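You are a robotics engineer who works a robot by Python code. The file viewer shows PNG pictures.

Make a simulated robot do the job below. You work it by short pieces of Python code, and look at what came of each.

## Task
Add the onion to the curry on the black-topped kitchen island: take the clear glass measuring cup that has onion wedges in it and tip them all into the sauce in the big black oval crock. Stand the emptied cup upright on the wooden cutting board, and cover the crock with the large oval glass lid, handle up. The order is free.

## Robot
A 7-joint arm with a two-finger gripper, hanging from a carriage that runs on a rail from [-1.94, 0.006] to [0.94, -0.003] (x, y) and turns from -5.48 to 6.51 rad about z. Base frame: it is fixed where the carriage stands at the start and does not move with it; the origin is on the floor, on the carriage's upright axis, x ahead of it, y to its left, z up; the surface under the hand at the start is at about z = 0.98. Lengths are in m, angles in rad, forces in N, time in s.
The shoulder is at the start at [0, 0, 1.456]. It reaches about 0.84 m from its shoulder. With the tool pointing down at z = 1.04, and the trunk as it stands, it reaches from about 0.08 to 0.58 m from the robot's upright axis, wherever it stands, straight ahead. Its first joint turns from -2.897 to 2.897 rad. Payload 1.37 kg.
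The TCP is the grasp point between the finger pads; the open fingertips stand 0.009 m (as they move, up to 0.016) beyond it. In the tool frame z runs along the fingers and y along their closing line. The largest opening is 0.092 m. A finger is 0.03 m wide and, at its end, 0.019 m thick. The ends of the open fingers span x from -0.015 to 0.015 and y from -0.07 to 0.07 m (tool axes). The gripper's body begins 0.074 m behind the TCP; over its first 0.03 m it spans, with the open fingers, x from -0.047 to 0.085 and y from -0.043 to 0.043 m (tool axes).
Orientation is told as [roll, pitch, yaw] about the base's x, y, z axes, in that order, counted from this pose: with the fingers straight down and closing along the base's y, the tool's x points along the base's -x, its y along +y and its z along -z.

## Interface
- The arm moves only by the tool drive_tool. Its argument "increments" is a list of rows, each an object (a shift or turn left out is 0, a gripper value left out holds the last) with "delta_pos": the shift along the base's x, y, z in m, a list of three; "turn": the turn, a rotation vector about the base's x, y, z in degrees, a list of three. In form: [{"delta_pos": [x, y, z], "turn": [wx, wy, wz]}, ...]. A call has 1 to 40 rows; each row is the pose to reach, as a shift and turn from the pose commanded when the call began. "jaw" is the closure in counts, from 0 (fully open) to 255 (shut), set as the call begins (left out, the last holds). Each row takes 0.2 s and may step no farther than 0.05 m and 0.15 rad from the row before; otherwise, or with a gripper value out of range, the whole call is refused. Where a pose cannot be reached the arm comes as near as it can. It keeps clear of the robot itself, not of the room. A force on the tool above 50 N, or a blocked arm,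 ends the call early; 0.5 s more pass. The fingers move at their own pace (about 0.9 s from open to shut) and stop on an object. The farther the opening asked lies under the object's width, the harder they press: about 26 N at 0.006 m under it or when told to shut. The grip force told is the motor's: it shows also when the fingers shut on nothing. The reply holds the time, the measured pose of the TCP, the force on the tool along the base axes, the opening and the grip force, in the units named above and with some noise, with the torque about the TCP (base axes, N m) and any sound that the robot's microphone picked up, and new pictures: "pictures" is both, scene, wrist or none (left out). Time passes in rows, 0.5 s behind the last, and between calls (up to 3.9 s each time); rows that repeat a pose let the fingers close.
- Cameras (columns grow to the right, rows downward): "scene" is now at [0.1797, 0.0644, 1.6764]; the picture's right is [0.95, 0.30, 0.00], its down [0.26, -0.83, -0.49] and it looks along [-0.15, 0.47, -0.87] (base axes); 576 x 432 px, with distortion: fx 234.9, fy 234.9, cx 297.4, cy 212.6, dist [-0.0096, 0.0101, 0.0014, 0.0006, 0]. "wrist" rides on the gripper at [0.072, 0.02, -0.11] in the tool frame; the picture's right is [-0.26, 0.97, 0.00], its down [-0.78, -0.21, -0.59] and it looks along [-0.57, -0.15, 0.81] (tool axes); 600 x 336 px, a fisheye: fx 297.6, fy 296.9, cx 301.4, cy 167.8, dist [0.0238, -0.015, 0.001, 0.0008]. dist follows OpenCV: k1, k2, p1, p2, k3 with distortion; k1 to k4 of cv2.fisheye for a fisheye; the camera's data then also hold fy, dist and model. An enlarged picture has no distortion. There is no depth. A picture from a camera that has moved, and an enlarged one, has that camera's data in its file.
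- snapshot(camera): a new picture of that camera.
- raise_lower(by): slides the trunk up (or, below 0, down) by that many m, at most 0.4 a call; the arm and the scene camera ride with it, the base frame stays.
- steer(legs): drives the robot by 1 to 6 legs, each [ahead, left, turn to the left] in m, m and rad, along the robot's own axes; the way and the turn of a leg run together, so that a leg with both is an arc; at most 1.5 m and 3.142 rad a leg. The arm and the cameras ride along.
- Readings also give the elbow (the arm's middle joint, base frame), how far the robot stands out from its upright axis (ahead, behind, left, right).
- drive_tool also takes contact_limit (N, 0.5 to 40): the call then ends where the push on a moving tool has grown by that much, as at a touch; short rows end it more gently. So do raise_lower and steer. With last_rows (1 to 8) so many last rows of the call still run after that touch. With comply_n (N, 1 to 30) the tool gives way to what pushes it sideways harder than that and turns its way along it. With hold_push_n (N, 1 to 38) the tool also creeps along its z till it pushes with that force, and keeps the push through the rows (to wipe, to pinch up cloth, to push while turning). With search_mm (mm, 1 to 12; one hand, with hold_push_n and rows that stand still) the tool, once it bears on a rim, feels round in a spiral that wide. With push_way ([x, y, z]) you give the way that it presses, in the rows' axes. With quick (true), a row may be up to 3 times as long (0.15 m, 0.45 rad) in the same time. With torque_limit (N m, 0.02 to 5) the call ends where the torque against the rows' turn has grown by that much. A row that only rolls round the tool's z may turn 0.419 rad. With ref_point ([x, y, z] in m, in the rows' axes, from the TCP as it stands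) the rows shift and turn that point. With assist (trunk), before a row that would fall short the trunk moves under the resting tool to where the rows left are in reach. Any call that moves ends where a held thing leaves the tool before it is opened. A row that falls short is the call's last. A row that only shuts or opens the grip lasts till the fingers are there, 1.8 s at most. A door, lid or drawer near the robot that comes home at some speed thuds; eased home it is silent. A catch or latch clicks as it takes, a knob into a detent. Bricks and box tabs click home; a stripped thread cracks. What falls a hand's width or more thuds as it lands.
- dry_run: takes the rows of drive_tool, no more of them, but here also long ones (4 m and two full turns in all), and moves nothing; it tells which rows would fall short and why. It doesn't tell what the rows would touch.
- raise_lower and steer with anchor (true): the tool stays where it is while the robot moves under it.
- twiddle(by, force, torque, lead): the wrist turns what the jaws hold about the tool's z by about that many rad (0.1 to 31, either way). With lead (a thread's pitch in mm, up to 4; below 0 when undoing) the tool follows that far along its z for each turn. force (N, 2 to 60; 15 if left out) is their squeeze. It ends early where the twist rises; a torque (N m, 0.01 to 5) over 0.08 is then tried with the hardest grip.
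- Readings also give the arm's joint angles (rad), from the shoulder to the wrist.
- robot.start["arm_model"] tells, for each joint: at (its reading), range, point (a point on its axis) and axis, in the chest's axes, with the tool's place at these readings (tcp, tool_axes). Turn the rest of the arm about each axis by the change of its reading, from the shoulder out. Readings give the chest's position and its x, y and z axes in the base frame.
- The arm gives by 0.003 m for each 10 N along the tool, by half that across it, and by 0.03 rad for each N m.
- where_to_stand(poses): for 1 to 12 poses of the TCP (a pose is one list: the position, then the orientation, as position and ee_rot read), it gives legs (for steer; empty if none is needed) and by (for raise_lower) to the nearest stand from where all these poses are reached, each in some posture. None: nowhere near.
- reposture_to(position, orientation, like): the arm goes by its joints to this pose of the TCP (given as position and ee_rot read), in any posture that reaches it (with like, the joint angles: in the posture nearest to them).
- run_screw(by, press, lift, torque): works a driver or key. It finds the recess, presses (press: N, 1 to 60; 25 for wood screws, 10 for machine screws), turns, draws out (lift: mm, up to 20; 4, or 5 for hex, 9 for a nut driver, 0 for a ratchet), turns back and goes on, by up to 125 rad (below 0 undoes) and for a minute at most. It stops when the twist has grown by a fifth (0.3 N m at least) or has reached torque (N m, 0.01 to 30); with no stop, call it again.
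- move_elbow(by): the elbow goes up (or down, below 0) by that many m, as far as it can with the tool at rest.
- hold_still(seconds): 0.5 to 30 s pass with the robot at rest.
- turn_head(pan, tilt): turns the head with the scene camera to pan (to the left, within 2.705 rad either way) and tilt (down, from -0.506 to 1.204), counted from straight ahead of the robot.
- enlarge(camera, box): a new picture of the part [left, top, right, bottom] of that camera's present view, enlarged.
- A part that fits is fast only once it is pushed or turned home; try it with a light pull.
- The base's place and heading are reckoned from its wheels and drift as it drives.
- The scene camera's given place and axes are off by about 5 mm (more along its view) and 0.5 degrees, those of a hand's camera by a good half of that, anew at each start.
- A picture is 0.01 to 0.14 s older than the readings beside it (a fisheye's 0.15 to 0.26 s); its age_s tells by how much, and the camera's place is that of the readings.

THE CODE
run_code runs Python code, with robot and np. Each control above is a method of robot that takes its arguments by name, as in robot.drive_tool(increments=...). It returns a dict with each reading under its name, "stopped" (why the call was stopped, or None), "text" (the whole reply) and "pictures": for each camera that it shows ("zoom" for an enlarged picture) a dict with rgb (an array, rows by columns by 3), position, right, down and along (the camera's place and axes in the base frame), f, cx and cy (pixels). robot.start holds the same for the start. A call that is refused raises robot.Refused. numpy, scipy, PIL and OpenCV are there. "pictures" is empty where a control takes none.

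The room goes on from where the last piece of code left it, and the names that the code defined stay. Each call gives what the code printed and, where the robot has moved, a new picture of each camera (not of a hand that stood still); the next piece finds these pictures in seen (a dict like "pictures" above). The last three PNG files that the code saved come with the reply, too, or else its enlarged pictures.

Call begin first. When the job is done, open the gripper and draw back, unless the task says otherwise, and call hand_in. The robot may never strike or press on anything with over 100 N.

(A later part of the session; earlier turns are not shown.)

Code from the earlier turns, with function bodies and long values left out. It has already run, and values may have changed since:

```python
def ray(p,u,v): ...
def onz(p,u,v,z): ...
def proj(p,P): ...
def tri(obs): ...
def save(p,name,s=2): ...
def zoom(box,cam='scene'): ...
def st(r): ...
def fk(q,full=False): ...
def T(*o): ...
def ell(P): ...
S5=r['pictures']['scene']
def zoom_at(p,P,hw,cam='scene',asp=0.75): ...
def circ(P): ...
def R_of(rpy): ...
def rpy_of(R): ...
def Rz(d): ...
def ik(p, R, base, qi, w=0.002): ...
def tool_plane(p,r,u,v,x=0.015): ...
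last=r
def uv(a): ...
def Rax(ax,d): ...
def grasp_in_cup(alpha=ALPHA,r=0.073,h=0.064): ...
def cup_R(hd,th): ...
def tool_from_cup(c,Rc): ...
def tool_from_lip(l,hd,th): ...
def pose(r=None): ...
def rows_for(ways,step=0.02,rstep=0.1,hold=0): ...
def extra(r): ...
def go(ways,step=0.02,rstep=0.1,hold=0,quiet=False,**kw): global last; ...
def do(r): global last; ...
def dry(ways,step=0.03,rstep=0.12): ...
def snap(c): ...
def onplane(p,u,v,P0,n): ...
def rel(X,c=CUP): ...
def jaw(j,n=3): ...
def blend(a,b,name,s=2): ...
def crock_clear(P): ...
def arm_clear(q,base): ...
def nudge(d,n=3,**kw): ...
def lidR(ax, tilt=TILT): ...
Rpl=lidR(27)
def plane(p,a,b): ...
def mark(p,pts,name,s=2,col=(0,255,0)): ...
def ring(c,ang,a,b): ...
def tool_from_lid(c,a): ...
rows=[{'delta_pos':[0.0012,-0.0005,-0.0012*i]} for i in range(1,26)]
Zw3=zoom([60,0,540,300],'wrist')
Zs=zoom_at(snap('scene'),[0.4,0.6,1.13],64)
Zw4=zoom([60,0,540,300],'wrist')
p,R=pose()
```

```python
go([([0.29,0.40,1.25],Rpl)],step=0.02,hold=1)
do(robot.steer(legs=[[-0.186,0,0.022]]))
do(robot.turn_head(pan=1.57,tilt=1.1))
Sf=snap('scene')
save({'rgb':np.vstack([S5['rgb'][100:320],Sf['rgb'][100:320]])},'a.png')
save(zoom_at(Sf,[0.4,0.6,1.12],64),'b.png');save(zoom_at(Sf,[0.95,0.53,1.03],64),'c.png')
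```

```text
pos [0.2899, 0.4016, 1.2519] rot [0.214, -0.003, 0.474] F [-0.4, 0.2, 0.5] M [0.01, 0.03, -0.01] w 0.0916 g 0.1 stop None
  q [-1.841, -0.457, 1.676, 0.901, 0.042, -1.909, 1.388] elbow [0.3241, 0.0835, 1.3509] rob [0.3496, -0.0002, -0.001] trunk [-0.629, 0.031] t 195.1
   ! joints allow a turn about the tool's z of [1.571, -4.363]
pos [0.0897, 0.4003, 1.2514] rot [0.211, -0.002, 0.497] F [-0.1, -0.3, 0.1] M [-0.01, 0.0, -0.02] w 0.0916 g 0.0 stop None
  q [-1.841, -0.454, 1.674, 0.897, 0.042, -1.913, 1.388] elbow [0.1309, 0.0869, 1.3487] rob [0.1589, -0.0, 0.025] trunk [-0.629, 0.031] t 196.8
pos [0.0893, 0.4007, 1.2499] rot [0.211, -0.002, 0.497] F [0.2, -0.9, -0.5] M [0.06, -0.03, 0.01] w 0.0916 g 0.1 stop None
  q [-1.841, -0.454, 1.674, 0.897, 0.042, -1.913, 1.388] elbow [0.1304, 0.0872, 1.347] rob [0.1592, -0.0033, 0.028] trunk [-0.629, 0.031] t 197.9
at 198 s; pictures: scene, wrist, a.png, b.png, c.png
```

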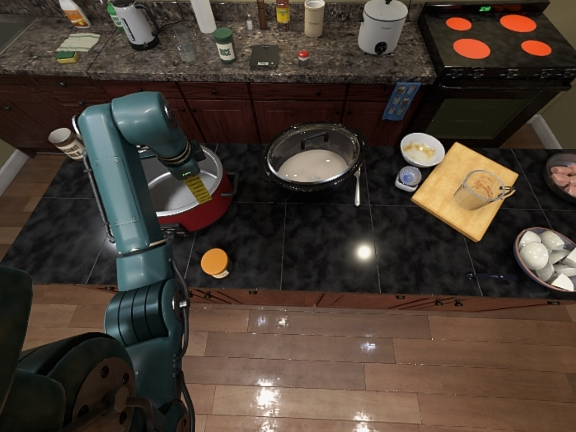

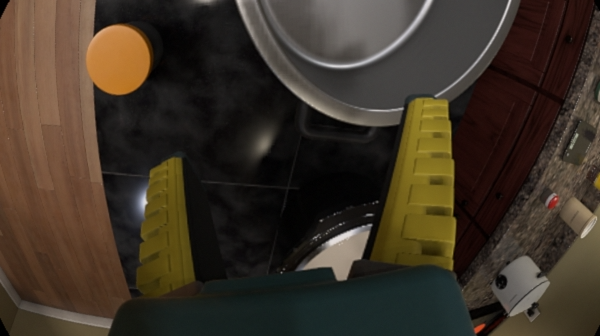

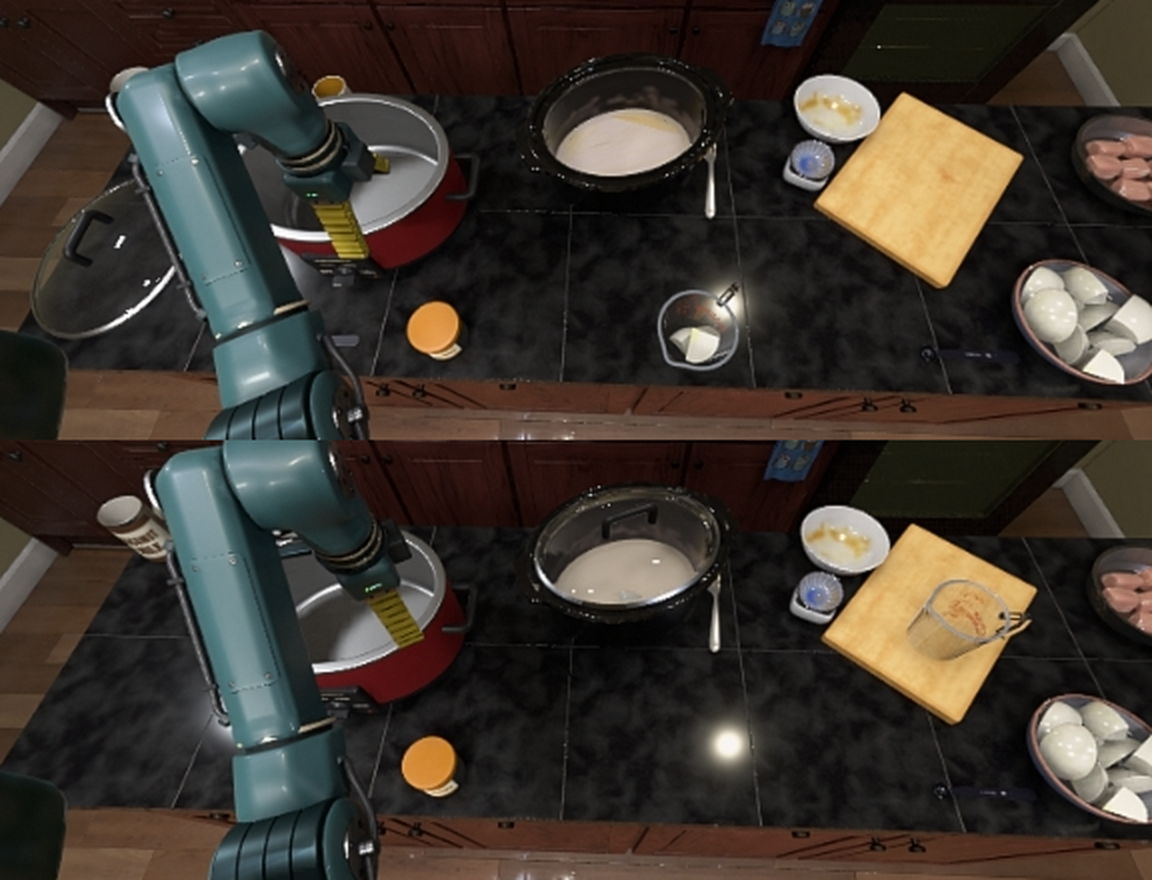

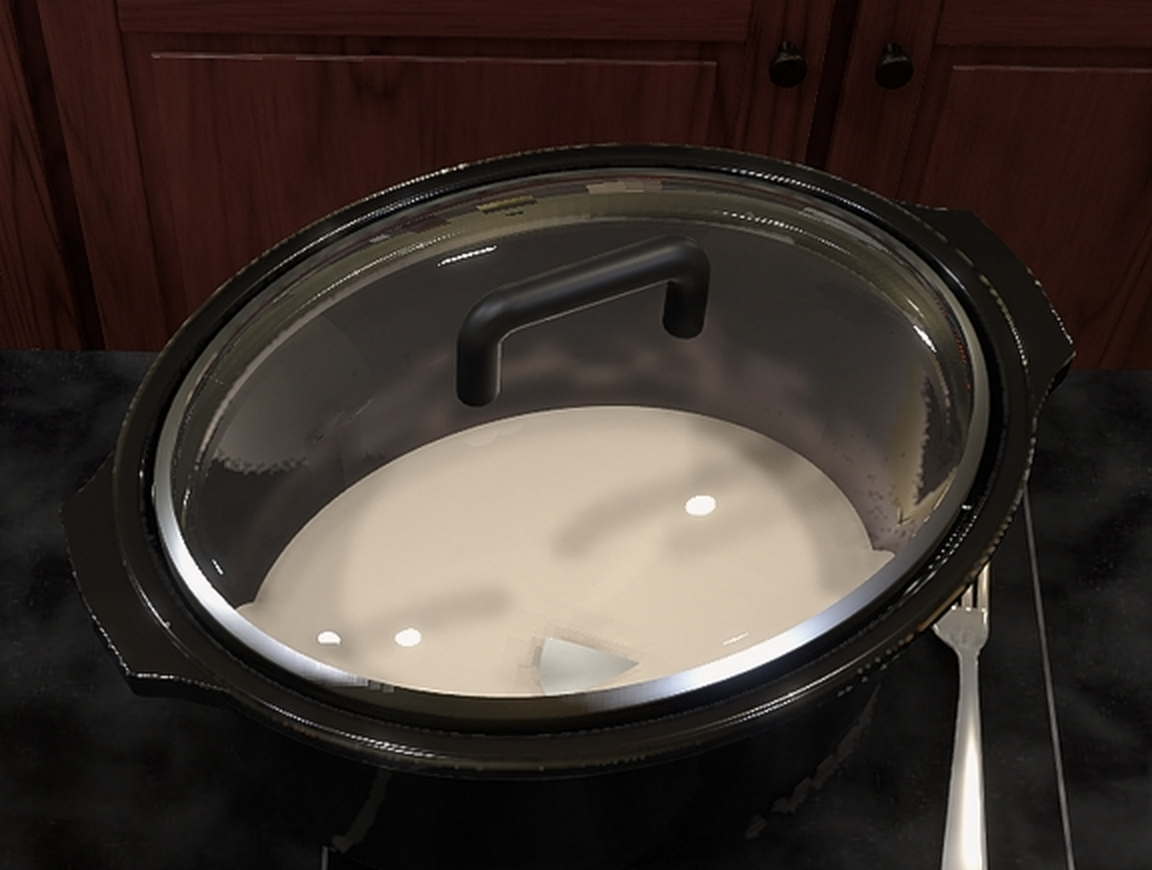

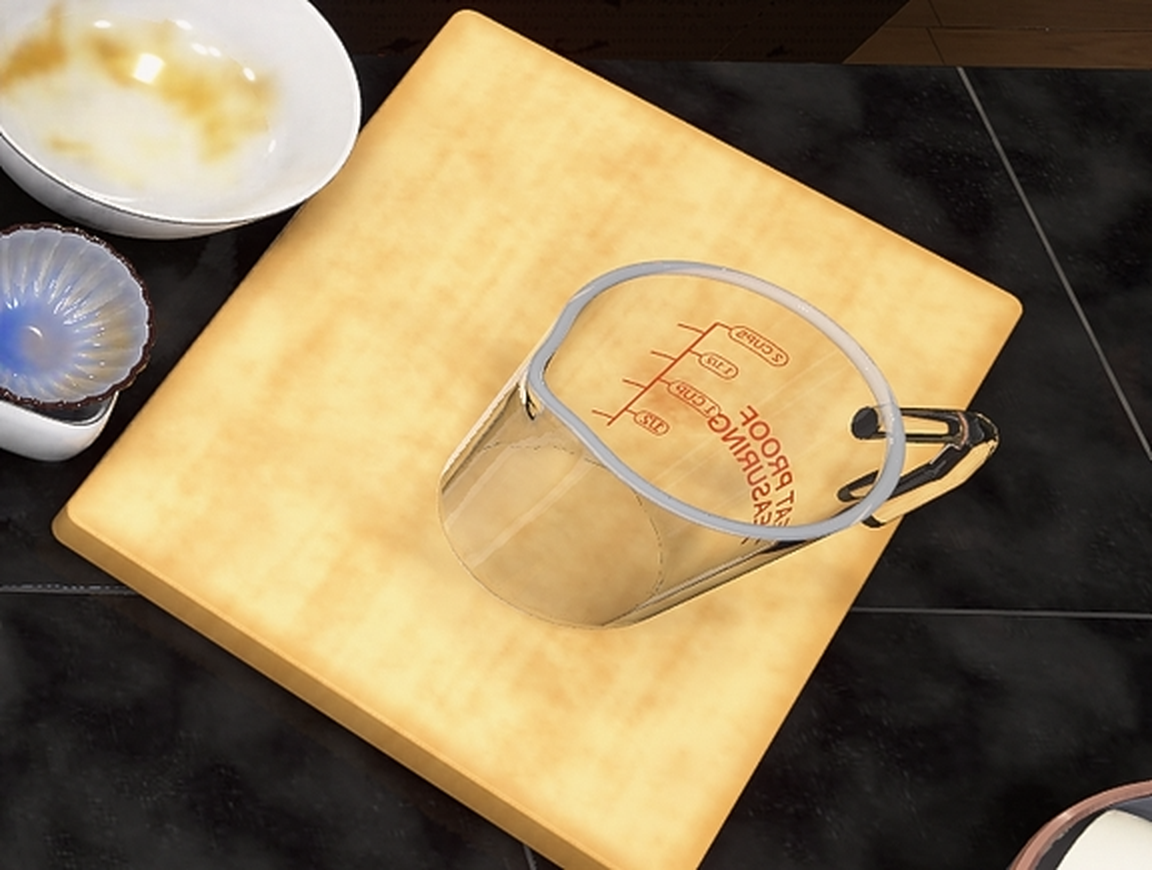

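Request:
hand_in()

```text
Handed in.
```

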